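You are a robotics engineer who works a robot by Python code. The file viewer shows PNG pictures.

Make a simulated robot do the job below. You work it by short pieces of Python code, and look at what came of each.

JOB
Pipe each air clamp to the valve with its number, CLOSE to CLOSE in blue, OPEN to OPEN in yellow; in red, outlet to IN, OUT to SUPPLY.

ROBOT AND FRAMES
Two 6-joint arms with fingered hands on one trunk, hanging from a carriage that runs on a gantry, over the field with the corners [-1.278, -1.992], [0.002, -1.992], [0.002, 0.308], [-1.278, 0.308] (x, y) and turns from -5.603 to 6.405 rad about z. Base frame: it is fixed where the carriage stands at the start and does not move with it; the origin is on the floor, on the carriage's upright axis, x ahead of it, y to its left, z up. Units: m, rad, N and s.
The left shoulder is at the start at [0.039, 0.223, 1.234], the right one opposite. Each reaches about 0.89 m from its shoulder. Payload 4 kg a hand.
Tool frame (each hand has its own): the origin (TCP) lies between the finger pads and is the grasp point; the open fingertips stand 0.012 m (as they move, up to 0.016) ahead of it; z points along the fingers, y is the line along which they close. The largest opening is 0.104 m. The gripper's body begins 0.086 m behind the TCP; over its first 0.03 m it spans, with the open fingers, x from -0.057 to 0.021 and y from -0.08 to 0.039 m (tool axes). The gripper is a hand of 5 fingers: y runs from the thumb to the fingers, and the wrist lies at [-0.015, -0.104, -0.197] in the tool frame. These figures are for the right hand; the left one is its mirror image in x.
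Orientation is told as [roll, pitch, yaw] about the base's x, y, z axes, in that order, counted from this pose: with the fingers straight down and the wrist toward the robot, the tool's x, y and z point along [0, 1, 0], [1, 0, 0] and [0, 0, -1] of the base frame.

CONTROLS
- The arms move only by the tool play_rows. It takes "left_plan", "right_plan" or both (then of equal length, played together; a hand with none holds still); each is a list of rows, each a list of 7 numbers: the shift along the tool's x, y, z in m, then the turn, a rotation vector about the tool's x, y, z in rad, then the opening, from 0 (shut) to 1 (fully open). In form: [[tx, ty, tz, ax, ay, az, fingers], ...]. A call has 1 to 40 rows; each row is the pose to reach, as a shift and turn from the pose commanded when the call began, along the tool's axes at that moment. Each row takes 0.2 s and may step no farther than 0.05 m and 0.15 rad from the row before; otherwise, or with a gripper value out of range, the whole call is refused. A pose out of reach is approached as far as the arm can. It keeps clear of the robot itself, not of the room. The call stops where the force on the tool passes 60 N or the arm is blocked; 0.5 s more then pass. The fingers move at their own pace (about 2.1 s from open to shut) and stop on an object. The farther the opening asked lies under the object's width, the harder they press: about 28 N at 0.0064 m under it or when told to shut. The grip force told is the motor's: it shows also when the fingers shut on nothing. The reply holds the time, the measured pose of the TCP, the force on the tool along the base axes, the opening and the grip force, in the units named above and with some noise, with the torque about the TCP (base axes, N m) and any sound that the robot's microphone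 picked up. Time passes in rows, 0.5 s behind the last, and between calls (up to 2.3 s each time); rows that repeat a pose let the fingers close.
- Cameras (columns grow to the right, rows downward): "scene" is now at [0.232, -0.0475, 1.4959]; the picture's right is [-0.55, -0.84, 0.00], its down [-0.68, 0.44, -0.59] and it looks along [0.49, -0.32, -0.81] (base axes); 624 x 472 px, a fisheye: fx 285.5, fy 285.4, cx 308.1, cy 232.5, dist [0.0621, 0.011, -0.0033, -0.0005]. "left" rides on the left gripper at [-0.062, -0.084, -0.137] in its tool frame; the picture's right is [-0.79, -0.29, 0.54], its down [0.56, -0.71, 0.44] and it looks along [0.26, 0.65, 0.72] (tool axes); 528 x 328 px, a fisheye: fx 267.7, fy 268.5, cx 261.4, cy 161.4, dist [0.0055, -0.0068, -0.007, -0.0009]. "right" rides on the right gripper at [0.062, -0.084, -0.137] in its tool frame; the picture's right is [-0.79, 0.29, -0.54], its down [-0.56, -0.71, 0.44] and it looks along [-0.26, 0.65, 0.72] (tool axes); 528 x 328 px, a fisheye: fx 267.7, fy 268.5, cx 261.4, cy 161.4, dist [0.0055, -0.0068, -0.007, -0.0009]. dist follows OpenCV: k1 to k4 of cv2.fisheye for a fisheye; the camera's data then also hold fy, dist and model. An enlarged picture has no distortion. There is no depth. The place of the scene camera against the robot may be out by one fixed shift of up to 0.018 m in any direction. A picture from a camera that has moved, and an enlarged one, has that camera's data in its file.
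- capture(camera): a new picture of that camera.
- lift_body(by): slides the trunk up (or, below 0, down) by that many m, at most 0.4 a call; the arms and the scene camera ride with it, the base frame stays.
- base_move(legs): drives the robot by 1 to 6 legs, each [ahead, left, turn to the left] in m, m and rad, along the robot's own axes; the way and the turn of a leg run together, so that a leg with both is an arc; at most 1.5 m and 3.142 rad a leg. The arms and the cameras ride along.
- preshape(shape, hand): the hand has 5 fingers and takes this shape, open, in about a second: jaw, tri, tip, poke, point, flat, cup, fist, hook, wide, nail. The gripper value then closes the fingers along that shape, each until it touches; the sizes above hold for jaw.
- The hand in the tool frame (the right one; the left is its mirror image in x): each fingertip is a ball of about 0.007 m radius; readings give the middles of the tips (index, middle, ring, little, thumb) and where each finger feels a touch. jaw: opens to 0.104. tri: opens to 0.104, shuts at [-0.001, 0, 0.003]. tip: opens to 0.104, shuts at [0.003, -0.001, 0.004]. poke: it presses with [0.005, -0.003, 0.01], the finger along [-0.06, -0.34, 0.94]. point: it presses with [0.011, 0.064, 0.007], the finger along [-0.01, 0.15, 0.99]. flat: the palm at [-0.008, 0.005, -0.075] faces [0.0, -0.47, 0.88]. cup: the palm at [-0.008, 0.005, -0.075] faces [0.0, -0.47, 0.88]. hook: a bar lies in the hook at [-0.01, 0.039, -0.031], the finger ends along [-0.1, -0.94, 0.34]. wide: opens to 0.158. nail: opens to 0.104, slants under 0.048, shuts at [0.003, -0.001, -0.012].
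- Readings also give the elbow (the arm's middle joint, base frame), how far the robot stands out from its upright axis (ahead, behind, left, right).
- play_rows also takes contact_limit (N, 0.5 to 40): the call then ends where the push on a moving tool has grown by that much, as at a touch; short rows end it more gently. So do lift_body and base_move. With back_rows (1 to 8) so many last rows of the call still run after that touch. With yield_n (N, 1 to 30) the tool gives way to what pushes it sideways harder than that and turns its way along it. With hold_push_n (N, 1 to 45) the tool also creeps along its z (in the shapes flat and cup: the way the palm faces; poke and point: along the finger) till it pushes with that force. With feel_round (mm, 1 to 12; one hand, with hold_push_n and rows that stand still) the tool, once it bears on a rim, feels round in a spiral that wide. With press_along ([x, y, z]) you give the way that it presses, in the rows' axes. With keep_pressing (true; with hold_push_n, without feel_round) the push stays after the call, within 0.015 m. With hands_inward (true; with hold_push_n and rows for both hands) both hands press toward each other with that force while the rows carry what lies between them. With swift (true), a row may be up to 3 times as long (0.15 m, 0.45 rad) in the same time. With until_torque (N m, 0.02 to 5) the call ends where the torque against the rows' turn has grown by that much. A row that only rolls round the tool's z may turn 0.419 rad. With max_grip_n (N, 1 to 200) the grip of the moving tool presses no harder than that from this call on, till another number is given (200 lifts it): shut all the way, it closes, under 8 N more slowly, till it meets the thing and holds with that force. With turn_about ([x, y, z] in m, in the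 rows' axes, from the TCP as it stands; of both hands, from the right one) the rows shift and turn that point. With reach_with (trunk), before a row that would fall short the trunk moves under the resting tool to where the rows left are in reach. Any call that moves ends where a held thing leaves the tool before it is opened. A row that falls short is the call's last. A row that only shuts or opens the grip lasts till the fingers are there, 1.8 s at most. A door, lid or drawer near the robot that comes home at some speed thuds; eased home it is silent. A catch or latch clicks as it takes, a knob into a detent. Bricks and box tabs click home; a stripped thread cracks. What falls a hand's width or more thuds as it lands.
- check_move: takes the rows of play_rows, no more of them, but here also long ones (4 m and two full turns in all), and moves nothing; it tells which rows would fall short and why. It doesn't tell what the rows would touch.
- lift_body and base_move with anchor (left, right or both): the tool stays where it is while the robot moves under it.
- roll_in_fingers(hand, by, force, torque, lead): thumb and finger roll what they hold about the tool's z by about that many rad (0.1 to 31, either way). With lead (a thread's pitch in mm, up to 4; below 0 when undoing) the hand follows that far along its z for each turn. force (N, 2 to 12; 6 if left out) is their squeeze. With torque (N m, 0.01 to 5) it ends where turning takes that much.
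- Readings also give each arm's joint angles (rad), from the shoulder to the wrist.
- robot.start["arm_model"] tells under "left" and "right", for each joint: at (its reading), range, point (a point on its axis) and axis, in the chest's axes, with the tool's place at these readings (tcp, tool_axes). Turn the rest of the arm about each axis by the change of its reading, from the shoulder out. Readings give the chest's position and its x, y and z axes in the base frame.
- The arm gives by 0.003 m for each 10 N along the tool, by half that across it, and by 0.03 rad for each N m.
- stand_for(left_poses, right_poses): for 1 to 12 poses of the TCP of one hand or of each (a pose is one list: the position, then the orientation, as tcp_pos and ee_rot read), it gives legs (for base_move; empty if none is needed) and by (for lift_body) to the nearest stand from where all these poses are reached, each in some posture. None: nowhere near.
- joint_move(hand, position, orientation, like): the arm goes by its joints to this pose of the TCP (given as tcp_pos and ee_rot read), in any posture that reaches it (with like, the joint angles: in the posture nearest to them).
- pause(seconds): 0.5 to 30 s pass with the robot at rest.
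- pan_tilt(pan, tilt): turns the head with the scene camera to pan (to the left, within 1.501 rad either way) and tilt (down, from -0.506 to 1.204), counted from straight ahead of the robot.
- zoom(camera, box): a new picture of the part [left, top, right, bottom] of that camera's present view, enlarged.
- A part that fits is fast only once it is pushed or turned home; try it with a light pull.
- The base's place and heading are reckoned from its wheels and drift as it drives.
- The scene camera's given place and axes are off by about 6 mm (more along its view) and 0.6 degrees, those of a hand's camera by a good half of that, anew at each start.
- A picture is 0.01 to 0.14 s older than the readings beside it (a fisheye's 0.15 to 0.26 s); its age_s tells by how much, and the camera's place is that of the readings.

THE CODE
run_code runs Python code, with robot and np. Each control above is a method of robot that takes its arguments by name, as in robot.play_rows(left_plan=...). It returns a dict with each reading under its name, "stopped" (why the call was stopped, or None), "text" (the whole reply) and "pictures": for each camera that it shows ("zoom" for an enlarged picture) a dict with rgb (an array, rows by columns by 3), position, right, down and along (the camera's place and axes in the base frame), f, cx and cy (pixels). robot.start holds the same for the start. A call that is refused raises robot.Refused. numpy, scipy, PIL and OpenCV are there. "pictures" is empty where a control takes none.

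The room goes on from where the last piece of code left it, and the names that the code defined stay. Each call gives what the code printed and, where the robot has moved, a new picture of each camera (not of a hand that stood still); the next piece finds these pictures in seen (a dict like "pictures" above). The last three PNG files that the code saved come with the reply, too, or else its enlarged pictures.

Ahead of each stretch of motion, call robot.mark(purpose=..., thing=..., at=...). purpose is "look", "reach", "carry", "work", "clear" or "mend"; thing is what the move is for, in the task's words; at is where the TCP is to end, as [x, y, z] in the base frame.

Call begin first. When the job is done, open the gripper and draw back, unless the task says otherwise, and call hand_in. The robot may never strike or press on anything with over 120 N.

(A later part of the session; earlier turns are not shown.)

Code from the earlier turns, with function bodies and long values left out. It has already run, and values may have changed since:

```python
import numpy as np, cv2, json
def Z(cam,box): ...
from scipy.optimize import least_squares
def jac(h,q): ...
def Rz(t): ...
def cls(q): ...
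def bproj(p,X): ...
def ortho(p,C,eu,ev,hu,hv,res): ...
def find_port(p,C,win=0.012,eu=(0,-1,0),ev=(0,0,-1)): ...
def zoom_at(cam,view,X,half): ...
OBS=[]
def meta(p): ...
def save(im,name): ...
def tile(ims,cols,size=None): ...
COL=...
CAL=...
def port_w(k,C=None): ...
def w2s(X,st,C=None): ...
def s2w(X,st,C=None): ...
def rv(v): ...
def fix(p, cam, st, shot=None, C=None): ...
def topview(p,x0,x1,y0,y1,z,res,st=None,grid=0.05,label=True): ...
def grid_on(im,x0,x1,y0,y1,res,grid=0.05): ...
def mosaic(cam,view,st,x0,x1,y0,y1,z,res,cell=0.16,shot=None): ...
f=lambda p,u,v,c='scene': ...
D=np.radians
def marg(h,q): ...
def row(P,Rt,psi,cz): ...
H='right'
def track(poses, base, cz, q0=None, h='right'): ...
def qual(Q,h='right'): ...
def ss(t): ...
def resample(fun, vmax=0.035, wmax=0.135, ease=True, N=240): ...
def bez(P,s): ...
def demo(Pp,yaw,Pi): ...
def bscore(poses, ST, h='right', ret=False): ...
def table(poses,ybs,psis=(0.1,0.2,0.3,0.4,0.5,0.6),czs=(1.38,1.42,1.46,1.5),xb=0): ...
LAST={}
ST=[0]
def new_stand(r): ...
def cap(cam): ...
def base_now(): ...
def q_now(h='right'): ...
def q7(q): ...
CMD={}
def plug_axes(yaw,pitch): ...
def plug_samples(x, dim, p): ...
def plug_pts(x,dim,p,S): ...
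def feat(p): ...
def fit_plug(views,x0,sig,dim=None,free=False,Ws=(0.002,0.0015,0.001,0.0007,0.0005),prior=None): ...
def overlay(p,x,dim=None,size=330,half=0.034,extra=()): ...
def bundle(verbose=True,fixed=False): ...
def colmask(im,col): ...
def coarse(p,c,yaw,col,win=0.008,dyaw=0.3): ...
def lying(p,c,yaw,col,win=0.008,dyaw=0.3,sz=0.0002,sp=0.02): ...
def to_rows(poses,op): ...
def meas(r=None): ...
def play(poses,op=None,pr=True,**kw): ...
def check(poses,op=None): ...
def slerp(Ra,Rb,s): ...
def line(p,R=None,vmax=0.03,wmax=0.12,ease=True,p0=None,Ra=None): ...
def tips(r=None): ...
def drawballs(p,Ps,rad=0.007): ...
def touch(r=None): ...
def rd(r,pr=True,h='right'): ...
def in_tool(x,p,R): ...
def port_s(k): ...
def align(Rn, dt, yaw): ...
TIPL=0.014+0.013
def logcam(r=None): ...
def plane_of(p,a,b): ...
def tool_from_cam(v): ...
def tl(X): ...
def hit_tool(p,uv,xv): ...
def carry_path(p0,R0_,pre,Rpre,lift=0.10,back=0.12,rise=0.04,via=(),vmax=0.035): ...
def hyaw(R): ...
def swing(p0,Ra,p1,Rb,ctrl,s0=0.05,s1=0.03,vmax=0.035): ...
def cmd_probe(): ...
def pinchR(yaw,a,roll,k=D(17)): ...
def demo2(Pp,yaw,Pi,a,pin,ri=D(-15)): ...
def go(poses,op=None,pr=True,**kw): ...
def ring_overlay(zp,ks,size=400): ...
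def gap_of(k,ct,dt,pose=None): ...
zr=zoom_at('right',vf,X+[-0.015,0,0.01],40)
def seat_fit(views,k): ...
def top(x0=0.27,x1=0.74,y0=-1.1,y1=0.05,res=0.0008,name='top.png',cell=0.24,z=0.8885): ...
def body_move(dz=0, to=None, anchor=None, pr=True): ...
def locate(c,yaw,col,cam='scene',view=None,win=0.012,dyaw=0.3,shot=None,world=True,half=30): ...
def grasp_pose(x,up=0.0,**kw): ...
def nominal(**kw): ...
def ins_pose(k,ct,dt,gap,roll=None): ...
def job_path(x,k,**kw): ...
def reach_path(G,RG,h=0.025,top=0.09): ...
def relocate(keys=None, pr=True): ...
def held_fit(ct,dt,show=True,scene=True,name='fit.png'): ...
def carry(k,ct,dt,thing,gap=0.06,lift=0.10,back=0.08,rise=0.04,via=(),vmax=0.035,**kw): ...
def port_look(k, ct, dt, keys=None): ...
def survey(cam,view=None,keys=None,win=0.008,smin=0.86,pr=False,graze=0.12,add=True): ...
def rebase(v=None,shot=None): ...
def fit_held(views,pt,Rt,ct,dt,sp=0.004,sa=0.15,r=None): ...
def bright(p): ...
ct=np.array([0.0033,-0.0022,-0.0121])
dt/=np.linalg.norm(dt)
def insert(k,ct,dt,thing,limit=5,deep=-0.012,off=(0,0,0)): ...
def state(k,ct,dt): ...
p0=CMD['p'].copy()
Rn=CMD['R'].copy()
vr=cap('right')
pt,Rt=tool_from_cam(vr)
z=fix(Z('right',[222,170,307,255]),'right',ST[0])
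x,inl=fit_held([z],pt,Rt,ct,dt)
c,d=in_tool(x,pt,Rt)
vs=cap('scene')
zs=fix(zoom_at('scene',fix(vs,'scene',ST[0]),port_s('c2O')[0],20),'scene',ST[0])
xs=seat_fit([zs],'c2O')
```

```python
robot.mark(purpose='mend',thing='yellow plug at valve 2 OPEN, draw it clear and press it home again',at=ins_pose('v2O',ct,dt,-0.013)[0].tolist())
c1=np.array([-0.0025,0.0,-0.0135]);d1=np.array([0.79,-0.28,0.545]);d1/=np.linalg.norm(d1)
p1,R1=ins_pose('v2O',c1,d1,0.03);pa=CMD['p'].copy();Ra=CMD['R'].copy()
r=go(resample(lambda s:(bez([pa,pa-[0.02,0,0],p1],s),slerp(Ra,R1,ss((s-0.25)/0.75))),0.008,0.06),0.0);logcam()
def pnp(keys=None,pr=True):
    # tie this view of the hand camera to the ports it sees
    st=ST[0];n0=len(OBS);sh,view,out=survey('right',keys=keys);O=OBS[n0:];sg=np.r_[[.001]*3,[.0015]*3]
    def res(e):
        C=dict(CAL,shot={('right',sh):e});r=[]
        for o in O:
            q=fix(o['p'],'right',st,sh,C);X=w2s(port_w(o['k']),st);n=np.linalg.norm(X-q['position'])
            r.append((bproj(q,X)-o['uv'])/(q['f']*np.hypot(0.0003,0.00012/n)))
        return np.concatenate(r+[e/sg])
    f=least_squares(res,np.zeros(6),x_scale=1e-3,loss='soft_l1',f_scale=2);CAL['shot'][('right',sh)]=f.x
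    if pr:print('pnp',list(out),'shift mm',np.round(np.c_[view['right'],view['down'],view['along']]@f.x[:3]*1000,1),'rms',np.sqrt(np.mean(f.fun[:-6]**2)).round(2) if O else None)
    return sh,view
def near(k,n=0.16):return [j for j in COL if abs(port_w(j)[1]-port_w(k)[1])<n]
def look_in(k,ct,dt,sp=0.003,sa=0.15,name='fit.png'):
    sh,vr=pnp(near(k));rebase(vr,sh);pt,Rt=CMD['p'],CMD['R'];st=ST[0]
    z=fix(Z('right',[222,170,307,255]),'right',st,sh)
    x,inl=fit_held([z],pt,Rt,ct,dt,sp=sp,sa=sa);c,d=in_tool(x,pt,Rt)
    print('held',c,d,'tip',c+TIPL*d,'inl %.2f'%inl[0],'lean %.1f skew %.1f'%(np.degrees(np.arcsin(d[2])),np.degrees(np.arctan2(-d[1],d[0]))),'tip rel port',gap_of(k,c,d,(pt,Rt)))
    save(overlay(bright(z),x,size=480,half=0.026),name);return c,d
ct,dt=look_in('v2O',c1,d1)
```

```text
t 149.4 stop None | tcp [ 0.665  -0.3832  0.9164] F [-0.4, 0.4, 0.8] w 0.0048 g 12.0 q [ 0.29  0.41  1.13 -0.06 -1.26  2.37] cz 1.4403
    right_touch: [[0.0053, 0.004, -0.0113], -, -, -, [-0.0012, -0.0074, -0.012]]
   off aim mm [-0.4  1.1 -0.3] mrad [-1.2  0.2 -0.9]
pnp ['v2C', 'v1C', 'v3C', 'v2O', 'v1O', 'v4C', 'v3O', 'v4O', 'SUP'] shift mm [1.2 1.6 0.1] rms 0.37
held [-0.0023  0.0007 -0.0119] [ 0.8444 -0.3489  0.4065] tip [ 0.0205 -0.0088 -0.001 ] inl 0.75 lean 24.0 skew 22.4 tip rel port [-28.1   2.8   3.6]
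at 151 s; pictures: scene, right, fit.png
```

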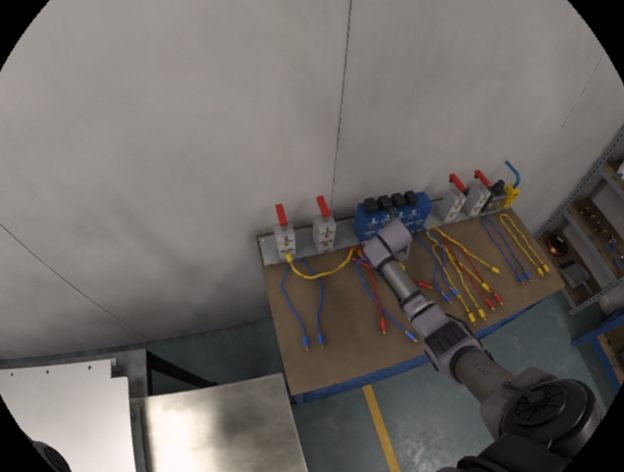

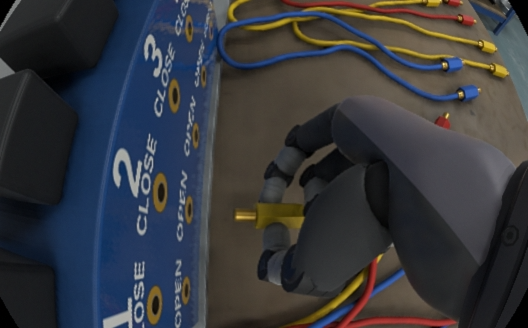

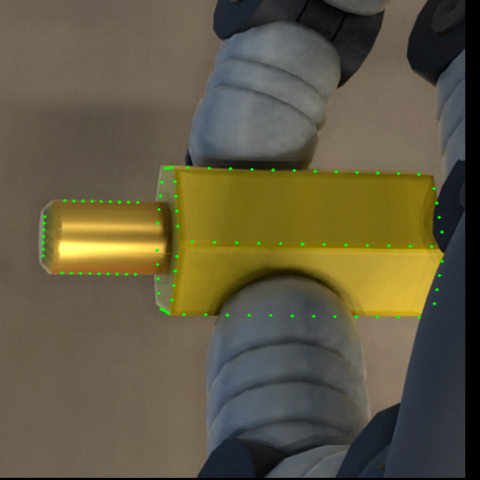

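```python
def still(n=3,dp=(0,0,0),pr=True,**kw):
    pa=CMD['p'].copy();Rn=CMD['R'].copy();dp=np.array(dp,float);m=int(np.ceil(np.linalg.norm(dp)/0.002))
    r=play([(pa+dp*(i+1)/m,Rn) for i in range(m-1)]+[(pa+dp,Rn)]*n,None,pr=False,**kw)
    if pr:print('move',np.round(dp*1000,1),'mean F',r.get('right_mean force'),'grip',r['right_grip_force'],'w',r['right_width'],r['stopped'] or '',extra(r))
    return np.array(r.get('right_mean force',r['right_ft_force']))
def extra(r):return [l for l in r['text'].split('\n') if l.split(':')[0] not in robot.start and not l.startswith(('right joints allow','left joints allow','stopped in','left_mean','right_mean','right_touch'))]
r=insert('v2O',ct,dt,'push the yellow plug into valve 2 OPEN',limit=3,deep=-0.010)
F=still(4)
```

```text
t 154.0 stop stopped in row 12 (right hand): the force on the tool changed by as much as was asked; the commanded pose now lies on the row's line, as far along as the tool got | tcp [ 0.6913 -0.3846  0.9163] F [-1.1, -0.3, 0.1] w 0.0058 g 18.5 q [ 0.55  0.39  0.78 -0.07 -1.29  2.24] cz 1.4403
    right_touch: [[0.005, 0.0048, -0.0114], -, -, -, [-0.0016, -0.0079, -0.0133]]
   tip rel port mm: reading [-1.8 -0.7 -0.6] camera [-1.4 -1.  -0.1] torque [0.01, 0.05, -0.02]
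move [0. 0. 0.] mean F [-1.34, 0.11, -0.01] grip 12.5 w 0.0049  []
at 155 s; pictures: scene, right
```

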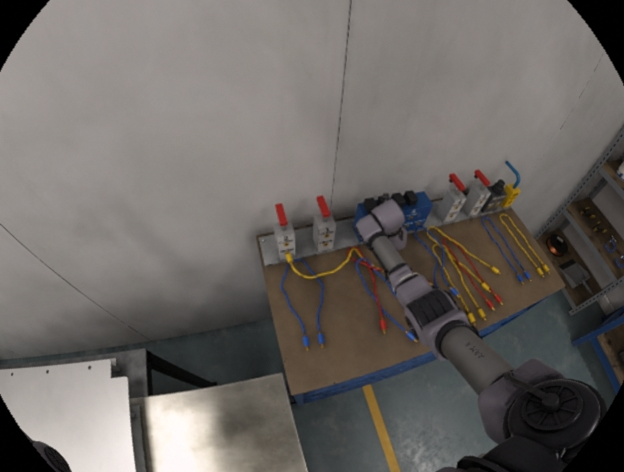

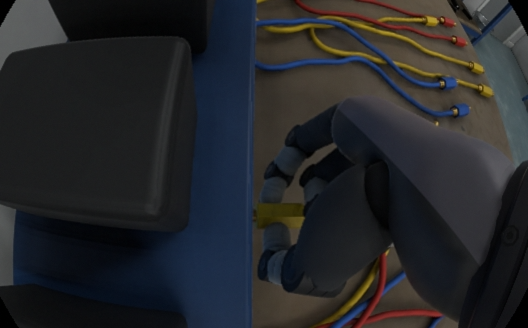

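```python
def wiggle(offs,push,dt,**kw):
    pa=CMD['p'].copy();Rn=CMD['R'].copy();ax=Rn.T@np.array([1.,0,0])
    r=play([(pa+[0,y,z],Rn) for y,z in offs],0.0,pr=False,hold_push_n=push,press_along=[float(a) for a in ax],**kw)
    print('t',r['time'],r['stopped'] or '','went mm',np.round((CMD['p']-pa)*1000,1),'F',r['right_ft_force'],'mean',r.get('right_mean force'),'grip',r['right_grip_force'],'w',r['right_width'],extra(r));return r
def spiral(r0,r1,n,per=6,c=(0,0),ph=0):
    return [(c[0]+(r0+(r1-r0)*(i+1)/n)*np.cos(ph+2*np.pi*(i+1)/per),c[1]+(r0+(r1-r0)*(i+1)/n)*np.sin(ph+2*np.pi*(i+1)/per)) for i in range(n)]
cc=(-0.0003,-0.0005)
r=wiggle(spiral(0.0003,0.002,18,c=cc)+[cc]*3,3,dt);state('v2O',ct,dt);touch()
```

```text
t 162.5  went mm [ 3.  -1.3 -0.6] F [-2.7, -0.4, 0.3] mean [-2.56, 0.05, -0.54] grip 22.3 w 0.0036 []
   tip rel port mm: reading [ 1.2 -2.  -1.2] camera [-0.3 -0.8 -1.1] torque [0.01, -0.06, -0.04]
   tips [[0.0072, 0.0077, -0.0108], [-0.0101, -0.0023, -0.0599], [-0.0055, -0.01, -0.0138]] touch [[0.0059, 0.0054, -0.0119], None, None, None, [-0.0043, -0.0073, -0.0143]]
at 163 s; pictures: scene
```

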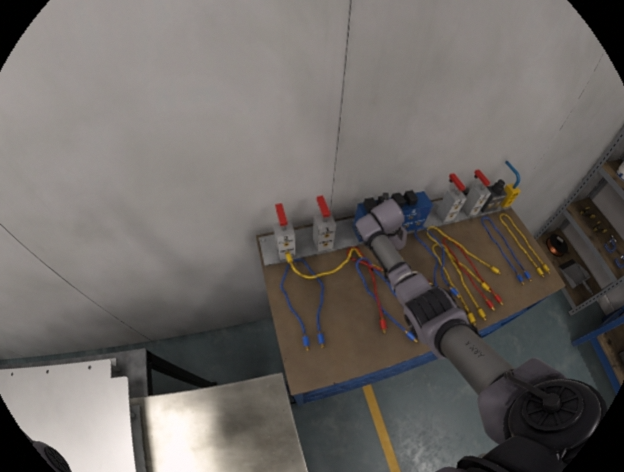

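```python
vr=cap('right');pt,Rt=tool_from_cam(vr);z=fix(Z('right',[222,170,307,255]),'right',ST[0])
x,inl=fit_held([z],pt,Rt,ct,dt);c,d=in_tool(x,pt,Rt);print(c,d,c+TIPL*d,inl,np.degrees([np.arcsin(d[2]),np.arctan2(-d[1],d[0])]))
save(np.hstack([overlay(bright(z),x,size=528,half=0.026),drawballs(bright(z),tips()[[0,4]])]),'fit.png')
```

```text
[-0.0046  0.0018 -0.0104] [ 0.7765 -0.4408  0.4503] [ 0.0164 -0.0101  0.0017] [0.5229357798165137] [26.7621 29.5802]
at 165 s; pictures: fit.png
```

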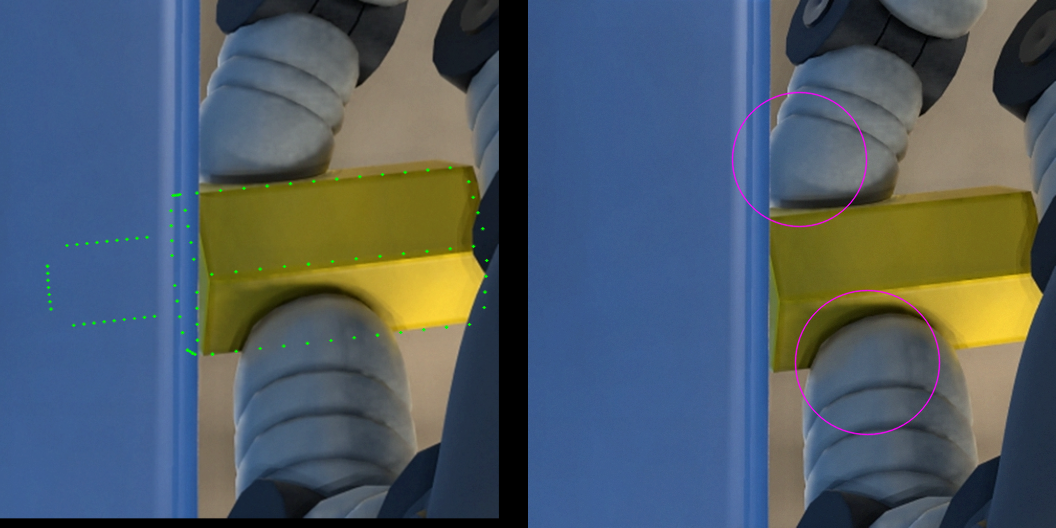

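```python
_ps=plug_samples
def seat_fit(views,k,st=None,pr=True):
    global plug_samples
    st=ST[0] if st is None else st;X=w2s(port_w(k),st);yw=CAL['stand'][st][2]+CAL['rack'][1];best=None
    def ps(x,dim,p):
        S=_ps(x,dim,p);return S[(S[:,0]<2)|((S[:,0]==2)&(S[:,2]<0.3))]
    def prior(xx):
        d=plug_axes(xx[3],xx[4])[0];e=xx[:3]+d*(X[0]-xx[0])/d[0]-X;return np.array([e[1]/0.0006,e[2]/0.0004])
    plug_samples=ps
    try:
        for g in(0,0.003,0.006):
            for ro in(0,0.35,0.7):
                x,_,inl=fit_plug(views,np.r_[X-[0.014+g,0,0],yw,0,ro],np.r_[.004,.004,.004,.1,.1,.5],Ws=(0.002,0.0015,0.001,0.0007,0.0005),prior=prior)
                if best is None or sum(inl)>sum(best[1]):best=(x,inl)
    finally:plug_samples=_ps
    x=best[0]
    if pr:print('seat',k,'gap mm %.1f'%((X[0]-x[0]-0.014)*1000),'yz',np.round((x[1:3]-X[1:])*1000,1),'yaw,pitch deg',np.round(np.degrees(x[3:5]-[yw,0]),1),np.round(best[1],2))
    return x
z1=fix(zr,'right',1,7);xs=seat_fit([z1],'c2O',st=1)
zs=fix(zoom_at('scene',fix(cap('scene'),'scene',ST[0]),port_s('c2O')[0],20),'scene',ST[0]);xs2=seat_fit([zs],'c2O')
save(np.hstack([overlay(z1,xs,size=700,half=0.028,extra=[w2s(port_w('c2O'),1)]),overlay(zs,xs2,size=700,half=0.03,extra=[port_s('c2O')[0]])]),'fit.png')
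```

```text
seat c2O gap mm 4.8 yz [-1.5 -1.1] yaw,pitch deg [4.  3.7] [0.91]
seat c2O gap mm 6.2 yz [-2.5 -0.6] yaw,pitch deg [5.  1.9] [0.93]
at 165 s; pictures: fit.png
```

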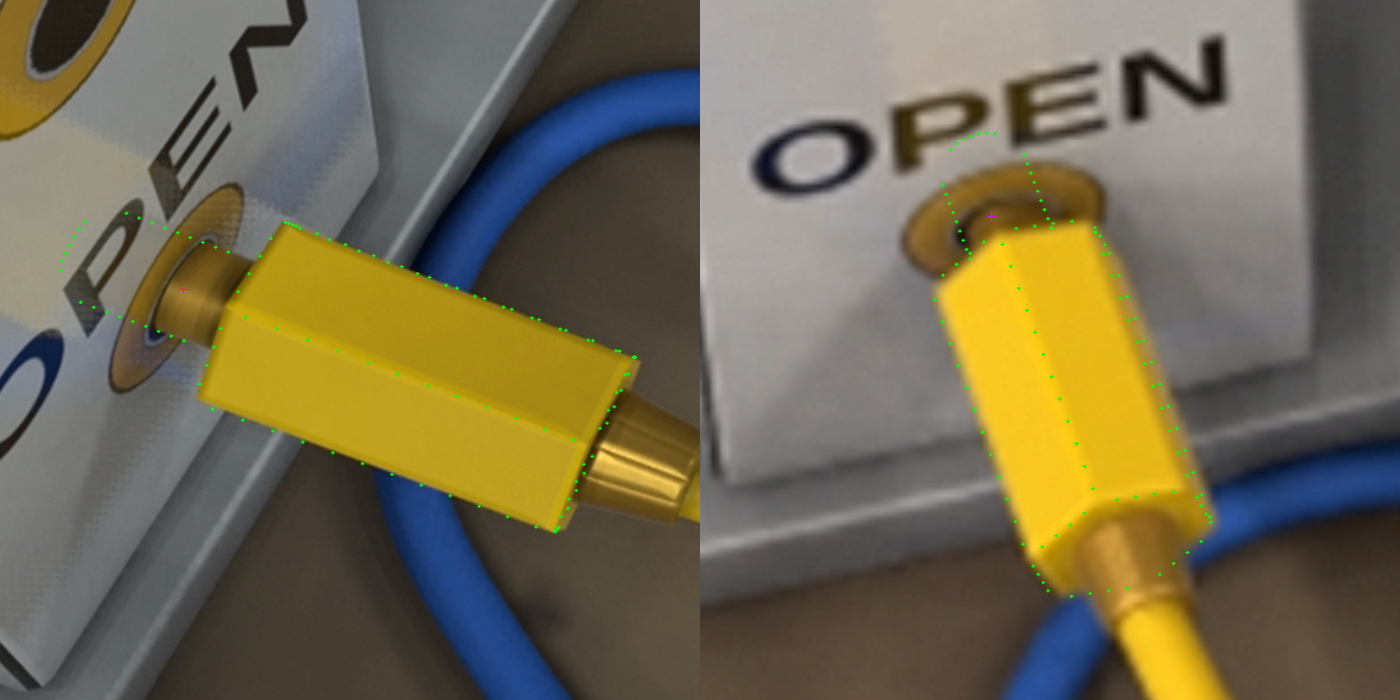

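```python
GR=dict(a=D(11),k=D(5),roll=D(1.5),pin=np.array([0.0035,-0.0015,-0.0127]),back=0.005,up=-0.0007)
xd=np.array([0.622,-0.395,0.8885,0,0,0]);Gd,Rd=grasp_pose(xd,back=-0.004,up=0.003,k=D(22),a=D(16))
robot.mark(purpose='mend',thing='yellow plug, lay it down to grip it anew',at=Gd.tolist())
pa=CMD['p'].copy();Ra=CMD['R'].copy()
poses=resample(lambda s:(bez([pa,pa-[0.035,0,0],Gd+[0,0,0.03],Gd],s),slerp(Ra,Rd,ss((s-0.1)/0.8))),0.01,0.07)
r=go(poses,0.0);r=play([(Gd,Rd)]*2+[(Gd+[0,0,0.004],Rd)],0.3)
rebase();x,z=locate(xd,0.0,'y','right',world=False,win=0.015,dyaw=0.6,half=60)
save(overlay(bright(z),x,size=500,half=0.045),'fit.png')
```

```text
t 167.4 stop None | tcp [ 0.6258 -0.3942  0.8792] F [0.3, 1.0, 2.1] w 0.0047 g 13.7 q [ 0.43  0.32  0.82 -0.32 -1.38  2.29] cz 1.4403
    right_touch: [[0.0046, 0.0049, -0.0106], -, -, -, [-0.0002, -0.0079, -0.0126]]
   off aim mm [-0.   1.2  1.7] mrad [5.8 1.3 0.6]
t 169.2 stop None | tcp [ 0.626  -0.3956  0.8812] F [0.1, 0.2, 0.8] w 0.0318 g 0.1 q [ 0.43  0.32  0.83 -0.32 -1.39  2.29] cz 1.4403
    right_touch: [-, [-0.0117, 0.0101, -0.0228], -, -, -]
   off aim mm [ 0.2 -0.2 -0.3] mrad [4.  2.1 0.6]
plug right [ 0.6186 -0.3945  0.8896] yaw 4.5 pitch -0.1 inl 0.63 score 1.15
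at 169 s; pictures: scene, right, fit.png
```

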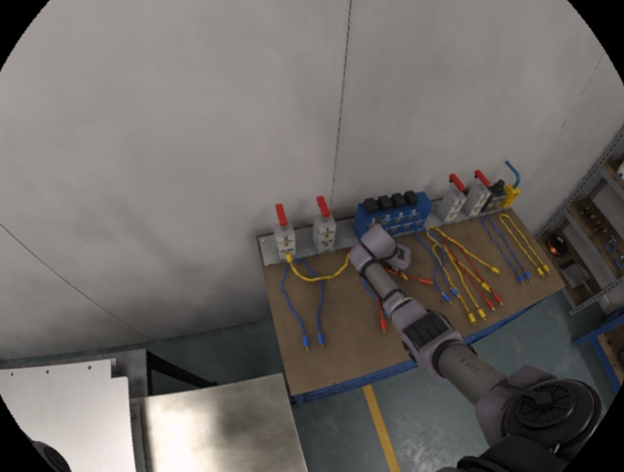

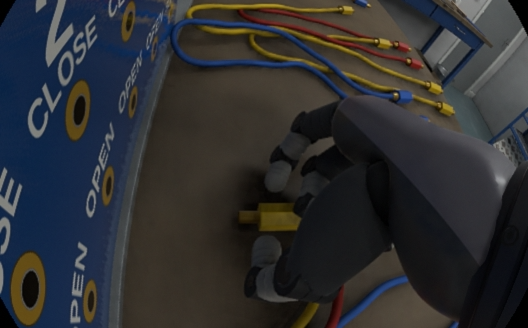

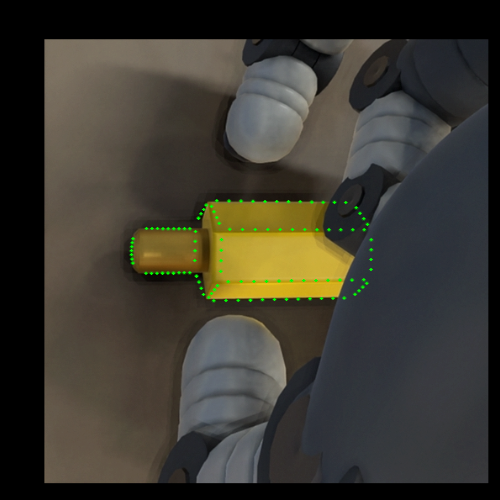

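```python
sh,vr=pnp(near('v2O'));rebase(vr,sh);x,z=locate(x,x[3],'y','right',view=vr,shot=sh,world=False,win=0.004,dyaw=0.1,half=55)
xm=x.copy();G,RG=grasp_pose(xm);print(G,CMD['p'])
pa=CMD['p'].copy();Ra=CMD['R'].copy();G1=G+[0,0,0.002]
poses=resample(lambda s:(bez([pa,pa+[0,0,0.004],G1+[0,0,0.004],G1],s),slerp(Ra,RG,s)),0.004,0.07)
r=go(poses,np.linspace(0.3,0.22,len(poses)));touch()
r=play([(G+[0,0,0.001-0.001*i],RG) for i in range(5)],0.22,contact_limit=2.5);touch();print(tips()[[0,4]])
```

```text
pnp ['v1C', 'v2C', 'v1O', 'v3C', 'v2O', 'v3O'] shift mm [-0.   0.3  0. ] rms 0.2
plug right [ 0.6186 -0.3943  0.8896] yaw 4.6 pitch -0.3 inl 0.67 score 1.15
[ 0.6126 -0.3963  0.8758] [ 0.6267 -0.3943  0.8822]
t 171.4 stop None | tcp [ 0.6114 -0.397   0.8788] F [0.6, 0.0, 3.4] w 0.0219 g 0.1 q [ 0.29  0.33  0.99 -0.38 -1.31  1.97] cz 1.4403
    right_touch: [-, [-0.0104, 0.0058, -0.0245], -, -, -]
   off aim mm [-1.2 -0.7  1. ] mrad [-3.5  3.5 -0.5]
   tips [[0.0084, 0.0182, -0.012], [-0.0097, -0.0041, -0.0491], [0.0, -0.0187, -0.0134]] touch [None, [-0.0104, 0.0058, -0.0245], None, None, None]
t 173.1 stop stopped in row 5 (right hand): the force on the tool changed by as much as was asked; the commanded pose now lies on the row's line, as far along as the tool got | tcp [ 0.6103 -0.3977  0.8752] F [0.8, 0.8, 2.5] w 0.023 g 0.2 q [ 0.29  0.33  0.98 -0.38 -1.3   1.97] cz 1.4403
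    right_touch: [-, [-0.0061, 0.0057, -0.0244], -, -, -]
   tips [[0.0084, 0.0182, -0.012], [-0.0096, -0.0043, -0.0469], [0.0, -0.0187, -0.0134]] touch [None, [-0.0061, 0.0057, -0.0244], None, None, None]
[[ 0.6162 -0.4158  0.8888]
 [ 0.6079 -0.3788  0.8881]]
at 173 s; pictures: scene, right, 404_zoom.png, 405_zoom.png, 406_zoom.png
```

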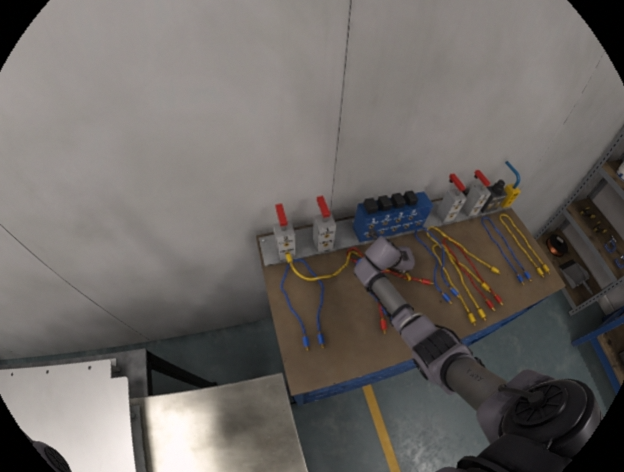

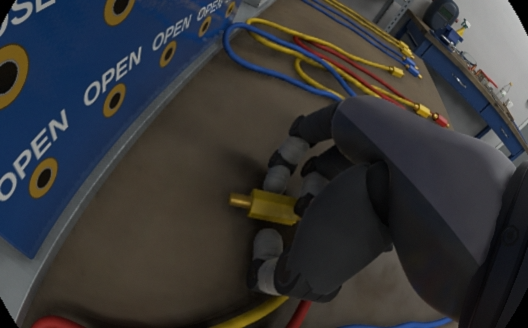

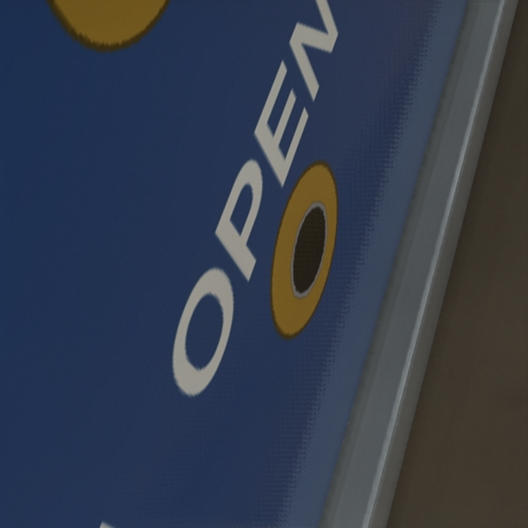

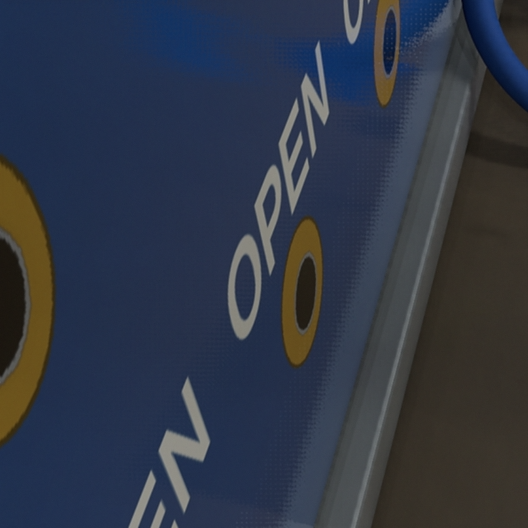

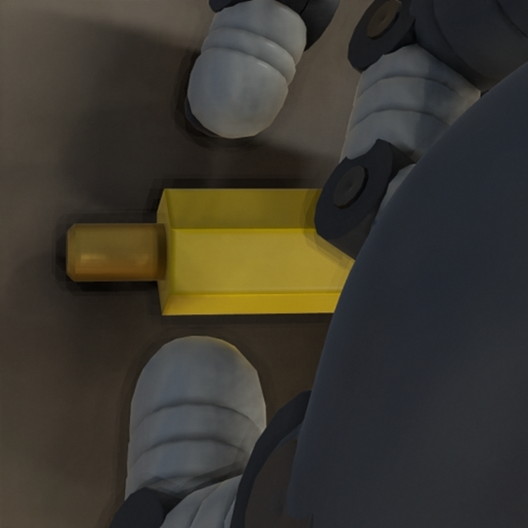

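```python
p0=CMD['p'].copy();Rn=CMD['R'].copy()
r=play([(p0,Rn)]*3,0.0,hold_push_n=3,press_along=[float(a) for a in Rn.T@[0,0,-1]]);touch()
p0=CMD['p'].copy();Rn=CMD['R'].copy()
r=play([(p0+[0,0,h],Rn) for h in(0.005,0.013,0.021,0.029)],0.0);touch();logcam()
ct,dt=nominal(k=D(15));ct,dt=look_in('v2O',ct,dt)
```

```text
t 177.2 stop None | tcp [ 0.6106 -0.3979  0.8747] F [0.6, 1.4, 1.6] w 0.0123 g 20.9 q [ 0.29  0.33  0.98 -0.38 -1.3   1.97] cz 1.4403
    left_mean force: [0.09, 0.03, 0.02]
    right_mean force: [0.24, 0.21, 2.66]
    right_touch: [[0.0058, 0.0066, -0.014], -, -, -, [0.0006, -0.0064, -0.0131]]
   tips [[0.0066, 0.0103, -0.0143], [-0.0101, -0.0027, -0.0527], [-0.0024, -0.0111, -0.0138]] touch [[0.0058, 0.0066, -0.014], None, None, None, [0.0006, -0.0064, -0.0131]]
t 178.4 stop None | tcp [ 0.6102 -0.3972  0.9037] F [1.0, 0.2, -0.3] w 0.009 g 12.5 q [ 0.26  0.35  1.11 -0.35 -1.39  1.94] cz 1.4403
    right_touch: [[0.0063, 0.0072, -0.013], -, -, -, [0.0006, -0.0073, -0.0119]]
   off aim mm [-0.4  0.7 -0. ] mrad [-0. -3.  0.]
   tips [[0.0067, 0.0108, -0.0133], [-0.0102, -0.0014, -0.0596], [-0.0021, -0.0118, -0.0129]] touch [[0.0063, 0.0072, -0.013], None, None, None, [0.0006, -0.0073, -0.0119]]
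pnp ['v1C', 'v2C', 'v1O', 'v2O', 'v3C', 'v3O', 'v4O', 'SUP'] shift mm [ 1.1 -0.2 -0.7] rms 0.91
held [ 0.0053 -0.0007 -0.0119] [ 0.915  -0.3297  0.2325] tip [ 0.03   -0.0096 -0.0057] inl 0.52 lean 13.4 skew 19.8 tip rel port [-72.4  -0.9 -11.7]
at 180 s; pictures: scene, right, fit.png
```

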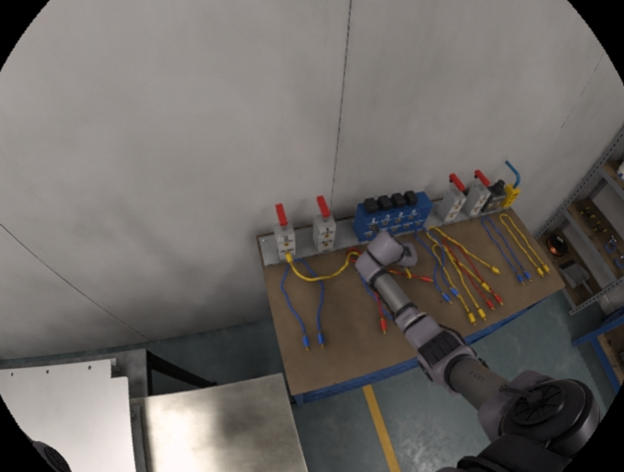

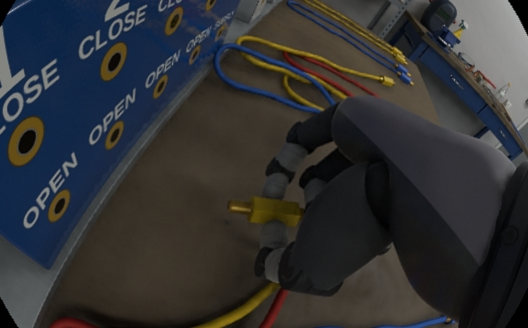

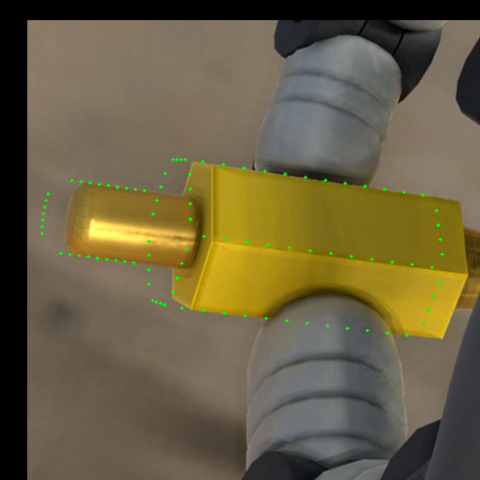

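```python
def fit_held(views,pt,Rt,ct,dt,sp=0.004,sa=0.15,r=None,axial=(-0.005,-0.0025,0,0.0025,0.005)):
    r=r or LAST;T=np.array(r['right_fingertips']);mid=pt+Rt@((T[0]+T[4])/2)
    c=pt+Rt@ct;d=Rt@dt;C=[]
    def prior(xx):
        dd,l,u=plug_axes(xx[3],xx[4]);e=mid-xx[:3];return np.array([e@l/0.0012,e@u/0.002])
    sg=np.r_[sp,sp,sp,sa,sa,.5]
    for ax in axial:
        for ro in(0,0.35,0.7):
            x,_,inl=fit_plug(views,np.r_[c+ax*d,np.arctan2(d[1],d[0]),np.arcsin(d[2]),ro],sg,Ws=(0.003,0.002,0.0012,0.0007),prior=prior);C.append((sum(inl),x))
    C.sort(key=lambda a:-a[0]);best=None
    for _,x0 in C[:2]:
        for dp,dr in((0,0),(0.05,0),(-0.05,0),(0,0.2),(0,-0.2)):
            x,_,inl=fit_plug(views,x0+[0,0,0,0,dp,dr],sg,Ws=(0.001,0.0007,0.0005,0.0003,0.0003),prior=prior)
            if best is None or sum(inl)>sum(best[1]):best=(x,inl)
    return best
def look_in(k,ct,dt,sp=0.003,sa=0.15,name='fit.png',ports=True):
    if ports:sh,vr=pnp(near(k))
    else:sh,vr=None,cap('right')
    rebase(vr,sh);pt,Rt=CMD['p'],CMD['R'];st=ST[0]
    z=fix(Z('right',[222,170,307,255]),'right',st,sh)
    x,inl=fit_held([z],pt,Rt,ct,dt,sp=sp,sa=sa);c,d=in_tool(x,pt,Rt)
    print('held',c,d,'tip',c+TIPL*d,'inl %.2f'%inl[0],'lean %.1f skew %.1f'%(np.degrees(np.arcsin(d[2])),np.degrees(np.arctan2(-d[1],d[0]))),'tip rel port',gap_of(k,c,d,(pt,Rt)),'axis deg',np.round(np.degrees([x[3]-port_s(k)[1],x[4]]),1))
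    save(overlay(bright(z),x,size=420,half=0.026),name);return c,d
ct,dt=look_in('v2O',ct,dt,name='fit0.png',ports=False)
GR['k']=D(18);RI=D(-14);p1,R1=ins_pose('v2O',ct,dt,0.04)
robot.mark(purpose='carry',thing='yellow plug to valve 2 OPEN',at=ins_pose('v2O',ct,dt,-0.013)[0].tolist())
print(check([ins_pose('v2O',ct,dt,g) for g in(0.04,0,-0.014)])[:60])
r=go(line(p1,R1,vmax=0.012,wmax=0.08),0.0);logcam();ct,dt=look_in('v2O',ct,dt)
```

```text
held [ 0.0028 -0.     -0.0128] [ 0.9212 -0.2976  0.2507] tip [ 0.0277 -0.008  -0.006 ] inl 0.91 lean 14.5 skew 17.9 tip rel port [-76.3  -2.  -11. ] axis deg [16.5 -4.2]
every row is in reach
right fingertips at the last pose, as 
t 184.1 stop None | tcp [ 0.6471 -0.3826  0.9146] F [0.3, 0.2, -0.3] w 0.009 g 12.6 q [ 0.45  0.41  0.96  0.   -1.47  2.09] cz 1.4403
    right_touch: [[0.0057, 0.0066, -0.0129], -, -, -, [-0.0002, -0.0058, -0.0133]]
   off aim mm [ 0.5 -0.8  0.4] mrad [-1.3 -3.  -0.8]
pnp ['v2C', 'v1C'] shift mm [0.6 0.6 0.4] rms 0.34
held [ 0.0022  0.0003 -0.0124] [ 0.8973 -0.3663  0.2464] tip [ 0.0265 -0.0096 -0.0057] inl 0.87 lean 14.3 skew 22.2 tip rel port [-38.7   1.5   0.4] axis deg [3.8 1.4]
at 185 s; pictures: scene, right, fit0.png, fit.png
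```

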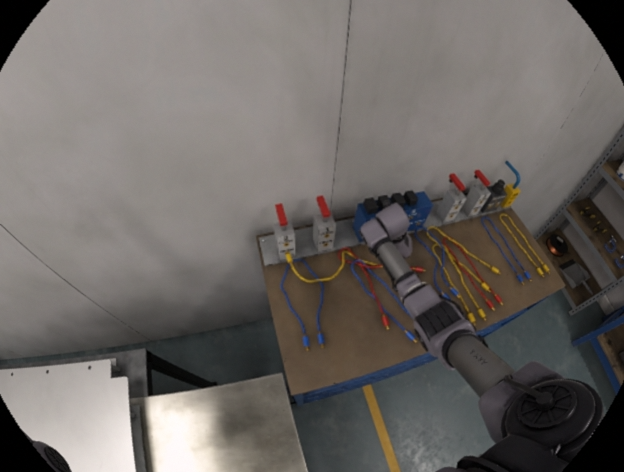

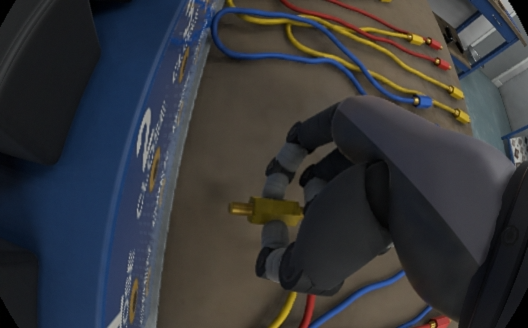

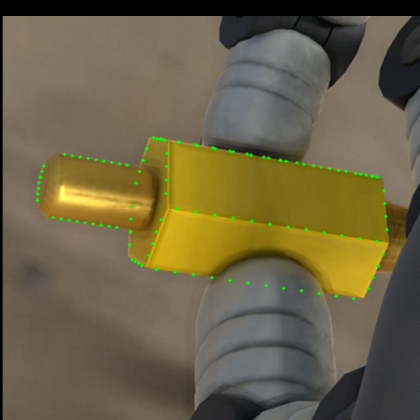

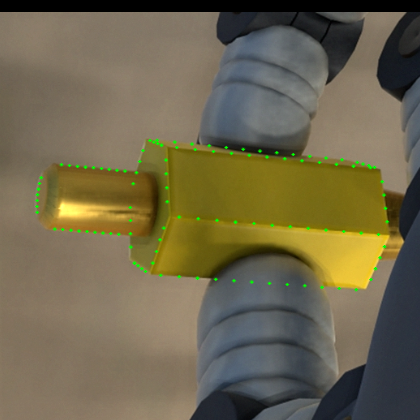

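```python
p1,R1=ins_pose('v2O',ct,dt,0.015);r=go(line(p1,R1,vmax=0.008,wmax=0.04),0.0);touch()
keep=(CMD['p'].copy(),CMD['R'].copy())
def hold_look(k,ct,dt,name='fit.png',axial=(0,)):
    # plug in the hand only; the hand's aim stays as it is
    vr=cap('right');pt,Rt=tool_from_cam(vr);z=fix(Z('right',[222,170,307,255]),'right',ST[0])
    x,inl=fit_held([z],pt,Rt,ct,dt,sp=0.001,sa=0.08,axial=axial);c,d=in_tool(x,pt,Rt)
    print('held',c,d,'tip',c+TIPL*d,'inl %.2f'%inl[0],'lean %.1f skew %.1f'%(np.degrees(np.arcsin(d[2])),np.degrees(np.arctan2(-d[1],d[0]))),'tip rel port: aim',gap_of(k,c,d,(CMD['p'],CMD['R'])),'cam',gap_of(k,c,d,(pt,Rt)),'reading',gap_of(k,c,d))
    if name:save(overlay(bright(z),x,size=420,half=0.026),name)
    return c,d
ct,dt=hold_look('v2O',ct,dt,'fit0.png')
r=rd(robot.pause(seconds=3),False);touch();ct,dt=hold_look('v2O',ct,dt)
```

```text
t 188.9 stop None | tcp [ 0.6689 -0.3833  0.9121] F [-0.4, -0.8, -0.4] w 0.0091 g 12.7 q [ 0.62  0.39  0.7  -0.04 -1.41  2.11] cz 1.4403
    right_touch: [[0.005, 0.0063, -0.013], -, -, -, [0.0005, -0.0059, -0.0128]]
   off aim mm [-3.3 -1.5 -2.7] mrad [ 4.6 -2.1  1.5]
   tips [[0.0067, 0.0108, -0.0133], [-0.0102, -0.0014, -0.0596], [-0.0024, -0.011, -0.0127]] touch [[0.005, 0.0063, -0.013], None, None, None, [0.0005, -0.0059, -0.0128]]
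held [ 0.0021  0.001  -0.012 ] [ 0.891  -0.3979  0.2185] tip [ 0.0261 -0.0098 -0.0061] inl 0.72 lean 12.6 skew 24.1 tip rel port: aim [-15.3   0.2   0.3] cam [-16.9   0.5  -0.8] reading [-18.6  -1.3  -2.3]
   tips [[0.0067, 0.0108, -0.0133], [-0.0102, -0.0014, -0.0596], [-0.0024, -0.011, -0.0127]] touch [[0.0051, 0.0072, -0.013], None, None, None, [0.0001, -0.0066, -0.0126]]
held [ 0.0024  0.0007 -0.0118] [ 0.8976 -0.3977  0.19  ] tip [ 0.0266 -0.0101 -0.0066] inl 0.71 lean 11.0 skew 23.9 tip rel port: aim [-14.9   0.2   1. ] cam [-16.5   0.3  -0. ] reading [-18.1  -1.3  -1.6]
at 195 s; pictures: scene, right, fit0.png, fit.png
```

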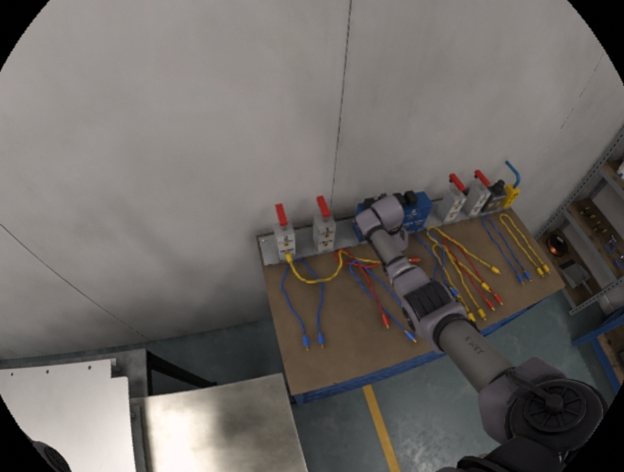

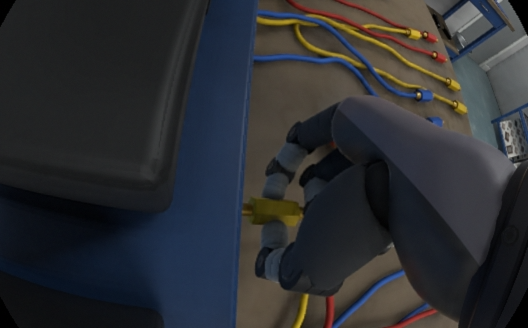

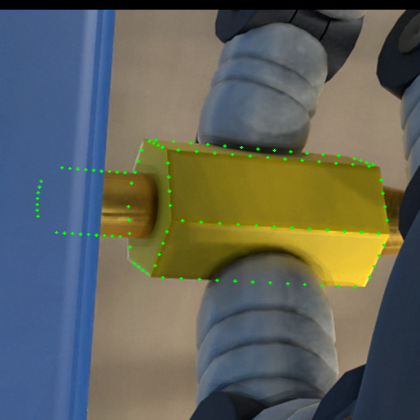

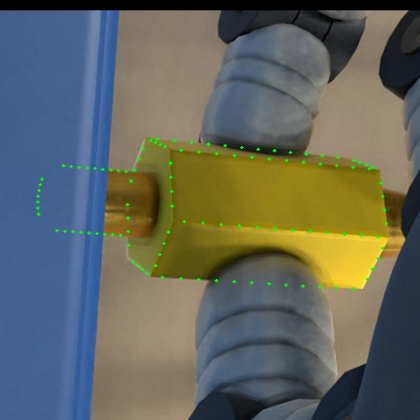

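```python
def insert(k,ct,dt,thing,limit=5,deep=-0.014,off=(0,0,0),step=0.002):
    off=np.array(off,float);robot.mark(purpose='work',thing=thing,at=ins_pose(k,ct,dt,-0.013)[0].tolist())
    p1,R1=ins_pose(k,ct,dt,0.003);p1=p1+off;p0=CMD['p'].copy();Ra=CMD['R'].copy();d=R1@dt;L=max(0.006,(p1-p0)@d)
    poses=resample(lambda s:(bez([p0,p1-d*L*0.66,p1-d*L*0.33,p1],s),slerp(Ra,R1,ss(min(1,1.5*s)))),0.005,0.03,ease=False,N=40)
    poses+=[(p1+d*a,R1) for a in np.arange(step,0.003-deep+1e-6,step)]
    r=go(poses,0.0,contact_limit=limit);logcam();state(k,ct,dt);return r
r=insert('v2O',ct,dt,'push the yellow plug into valve 2 OPEN',off=(0,-0.0004,-0.0003),step=0.0015)
F=still(4);touch()
```

```text
NOT PLAYED: right hand would fall short: row 7, 8, 9, 10, 11, 12, 13, 14, 15 (row 7: the arm is stretched; short by 0.004 m and 0.0 rad; the last pose is in reach with the trunk moved by -0.15 m; with reach_with the robot looks for a place from which the rows are in reach)
right fingertips at the last pose, as now bent (base frame): [[0.698, -0.398, 0.924], [0.679, -0.39, 0.97], [0.663, -0.382, 0.976], [0.649, -0.374, 0.981], [0.699, -0.375, 0.929]]
Traceback (most recent call last):
  File "code74", line 8, in <module>
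    r=insert('v2O',ct,dt,'push the yellow plug into valve 2 OPEN',off=(0,-0.0004,-0.0003),step=0.0015)
  File "code74", line 7, in insert
    r=go(poses,0.0,contact_limit=limit);logcam();state(k,ct,dt);return r
  File "code38", line 5, in go
    print('NOT PLAYED:',t);raise RuntimeError('check failed')
                           ^^^^^^^^^^^^^^^^^^^^^^^^^^^^^^^^^^
RuntimeError: check failed
at 195 s; pictures: scene
```

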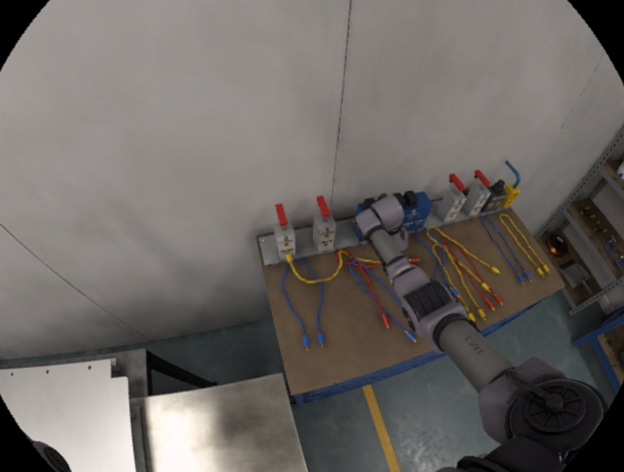

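```python
def cond(k,ct,dt,b,cz,roll=None):
    Q=track([ins_pose(k,ct,dt,g,roll) for g in(0.06,0.02,-0.014)],b,cz)
    if Q is None:return None
    p,R,J=jac(H,Q[-1]);J=Rz(b[2])@J[:3];C=J@J.T;return Q,C[:,0]
b,cz=base_now()
for ro in(-14,-5):
  for psi in(0.32,0.45,0.6):
    for cz_ in(1.2,1.26,1.32,1.38,1.44):
        o=cond('v2O',ct,dt,(0,b[1],psi),cz_,D(ro))
        if o is not None:print(ro,psi,cz_,qual(o[0])[0],np.round(o[0][-1],2),'q6 at look %.2f'%o[0][0][4],'give',np.round(o[1],2))
```

```text
-14 0.32 1.32 0.05 [ 0.77  0.44  0.83 -0.05 -1.73  2.02] q6 at look -1.96 give [0.25 0.09 0.26]
-14 0.32 1.38 0.21 [ 0.81  0.4   0.57 -0.08 -1.52  2.05] q6 at look -1.79 give [0.33 0.11 0.31]
-14 0.45 1.32 0.07 [ 0.55  0.64  1.05  0.18 -1.82  2.12] q6 at look -1.94 give [0.23 0.07 0.23]
-14 0.45 1.38 0.21 [ 0.57  0.58  0.86  0.13 -1.64  2.11] q6 at look -1.80 give [0.3  0.09 0.28]
-14 0.45 1.44 0.37 [ 0.69  0.52  0.49  0.04 -1.37  2.1 ] q6 at look -1.64 give [0.39 0.12 0.31]
-14 0.6 1.38 0.33 [ 0.25  0.82  1.09  0.47 -1.66  2.29] q6 at look -1.60 give [0.28 0.06 0.27]
-14 0.6 1.44 0.45 [ 0.35  0.71  0.82  0.34 -1.48  2.21] q6 at look -1.56 give [0.36 0.08 0.3 ]
-5 0.32 1.32 0.07 [ 0.76  0.38  0.8  -0.24 -1.71  2.05] q6 at look -1.94 give [0.25 0.09 0.26]
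-5 0.32 1.38 0.23 [ 0.81  0.35  0.53 -0.27 -1.49  2.12] q6 at look -1.78 give [0.33 0.11 0.31]
-5 0.45 1.32 0.02 [ 0.56  0.57  1.02 -0.03 -1.81  2.12] q6 at look -1.99 give [0.23 0.07 0.23]
-5 0.45 1.38 0.18 [ 0.58  0.52  0.82 -0.07 -1.63  2.15] q6 at look -1.83 give [0.3  0.09 0.28]
-5 0.45 1.44 0.36 [ 0.7   0.46  0.43 -0.16 -1.35  2.2 ] q6 at look -1.65 give [0.39 0.12 0.31]
-5 0.6 1.32 0.14 [ 0.25  0.84  1.24  0.34 -1.85  2.33] q6 at look -1.77 give [0.22 0.05 0.23]
-5 0.6 1.38 0.24 [ 0.29  0.74  1.06  0.23 -1.69  2.29] q6 at look -1.76 give [0.28 0.06 0.26]
-5 0.6 1.44 0.36 [ 0.39  0.65  0.78  0.12 -1.49  2.26] q6 at look -1.65 give [0.36 0.09 0.3 ]
at 195 s; pictures: none, as the robot has not moved
```

```python
p1,R1=ins_pose('v2O',ct,dt,0.06);r=go(line(p1,R1,vmax=0.015,wmax=0.04),0.0,pr=False)
body_move(to=(0.0,-0.005,0.55),anchor='right');sh,vs=relocate()
ct,dt=look_in('v2O',ct,dt);print(check([ins_pose('v2O',ct,dt,g) for g in(0.03,0,-0.016)])[:80])
```

```text
t 201.7 stop None | tcp [ 0.6227 -0.3829  0.9148] F [0.2, -0.4, -0.6] w 0.0095 g 12.7 q [ 0.02  0.75  1.28  0.47 -1.6   2.4 ] cz 1.4403
    right_touch: [[0.0049, 0.0069, -0.0131], -, -, -, [-0.0004, -0.0067, -0.013]]
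   base [-0.0011 -0.0082  0.551 ]
   aim-meas [ 1.9 -0.9 -0.9] [-4.1 -0.7 -7.1]
stand 3 ports ['c2C', 'c1C', 'c1O', 'SUP', 'c4C', 'c4O', 'c3C', 'c3O', 'OUT', 'IN', 'AIR'] drift mm [ 1.5 -3.6  0.8] was [ 1.4 -1.3  0.8] rms px 0.17
pnp ['v2C', 'v1C', 'v3C', 'v2O', 'v1O', 'v3O'] shift mm [ 0.2 -1.5 -0.8] rms 0.26
held [ 0.0025  0.0004 -0.0122] [ 0.9198 -0.3674  0.1377] tip [ 0.0274 -0.0095 -0.0085] inl 0.87 lean 7.9 skew 21.8 tip rel port [-61.   -2.1   0.8] axis deg [-2.3  2.4]
every row is in reach
right fingertips at the last pose, as now bent (base frame
at 202 s; pictures: scene, right, left, fit.png
```

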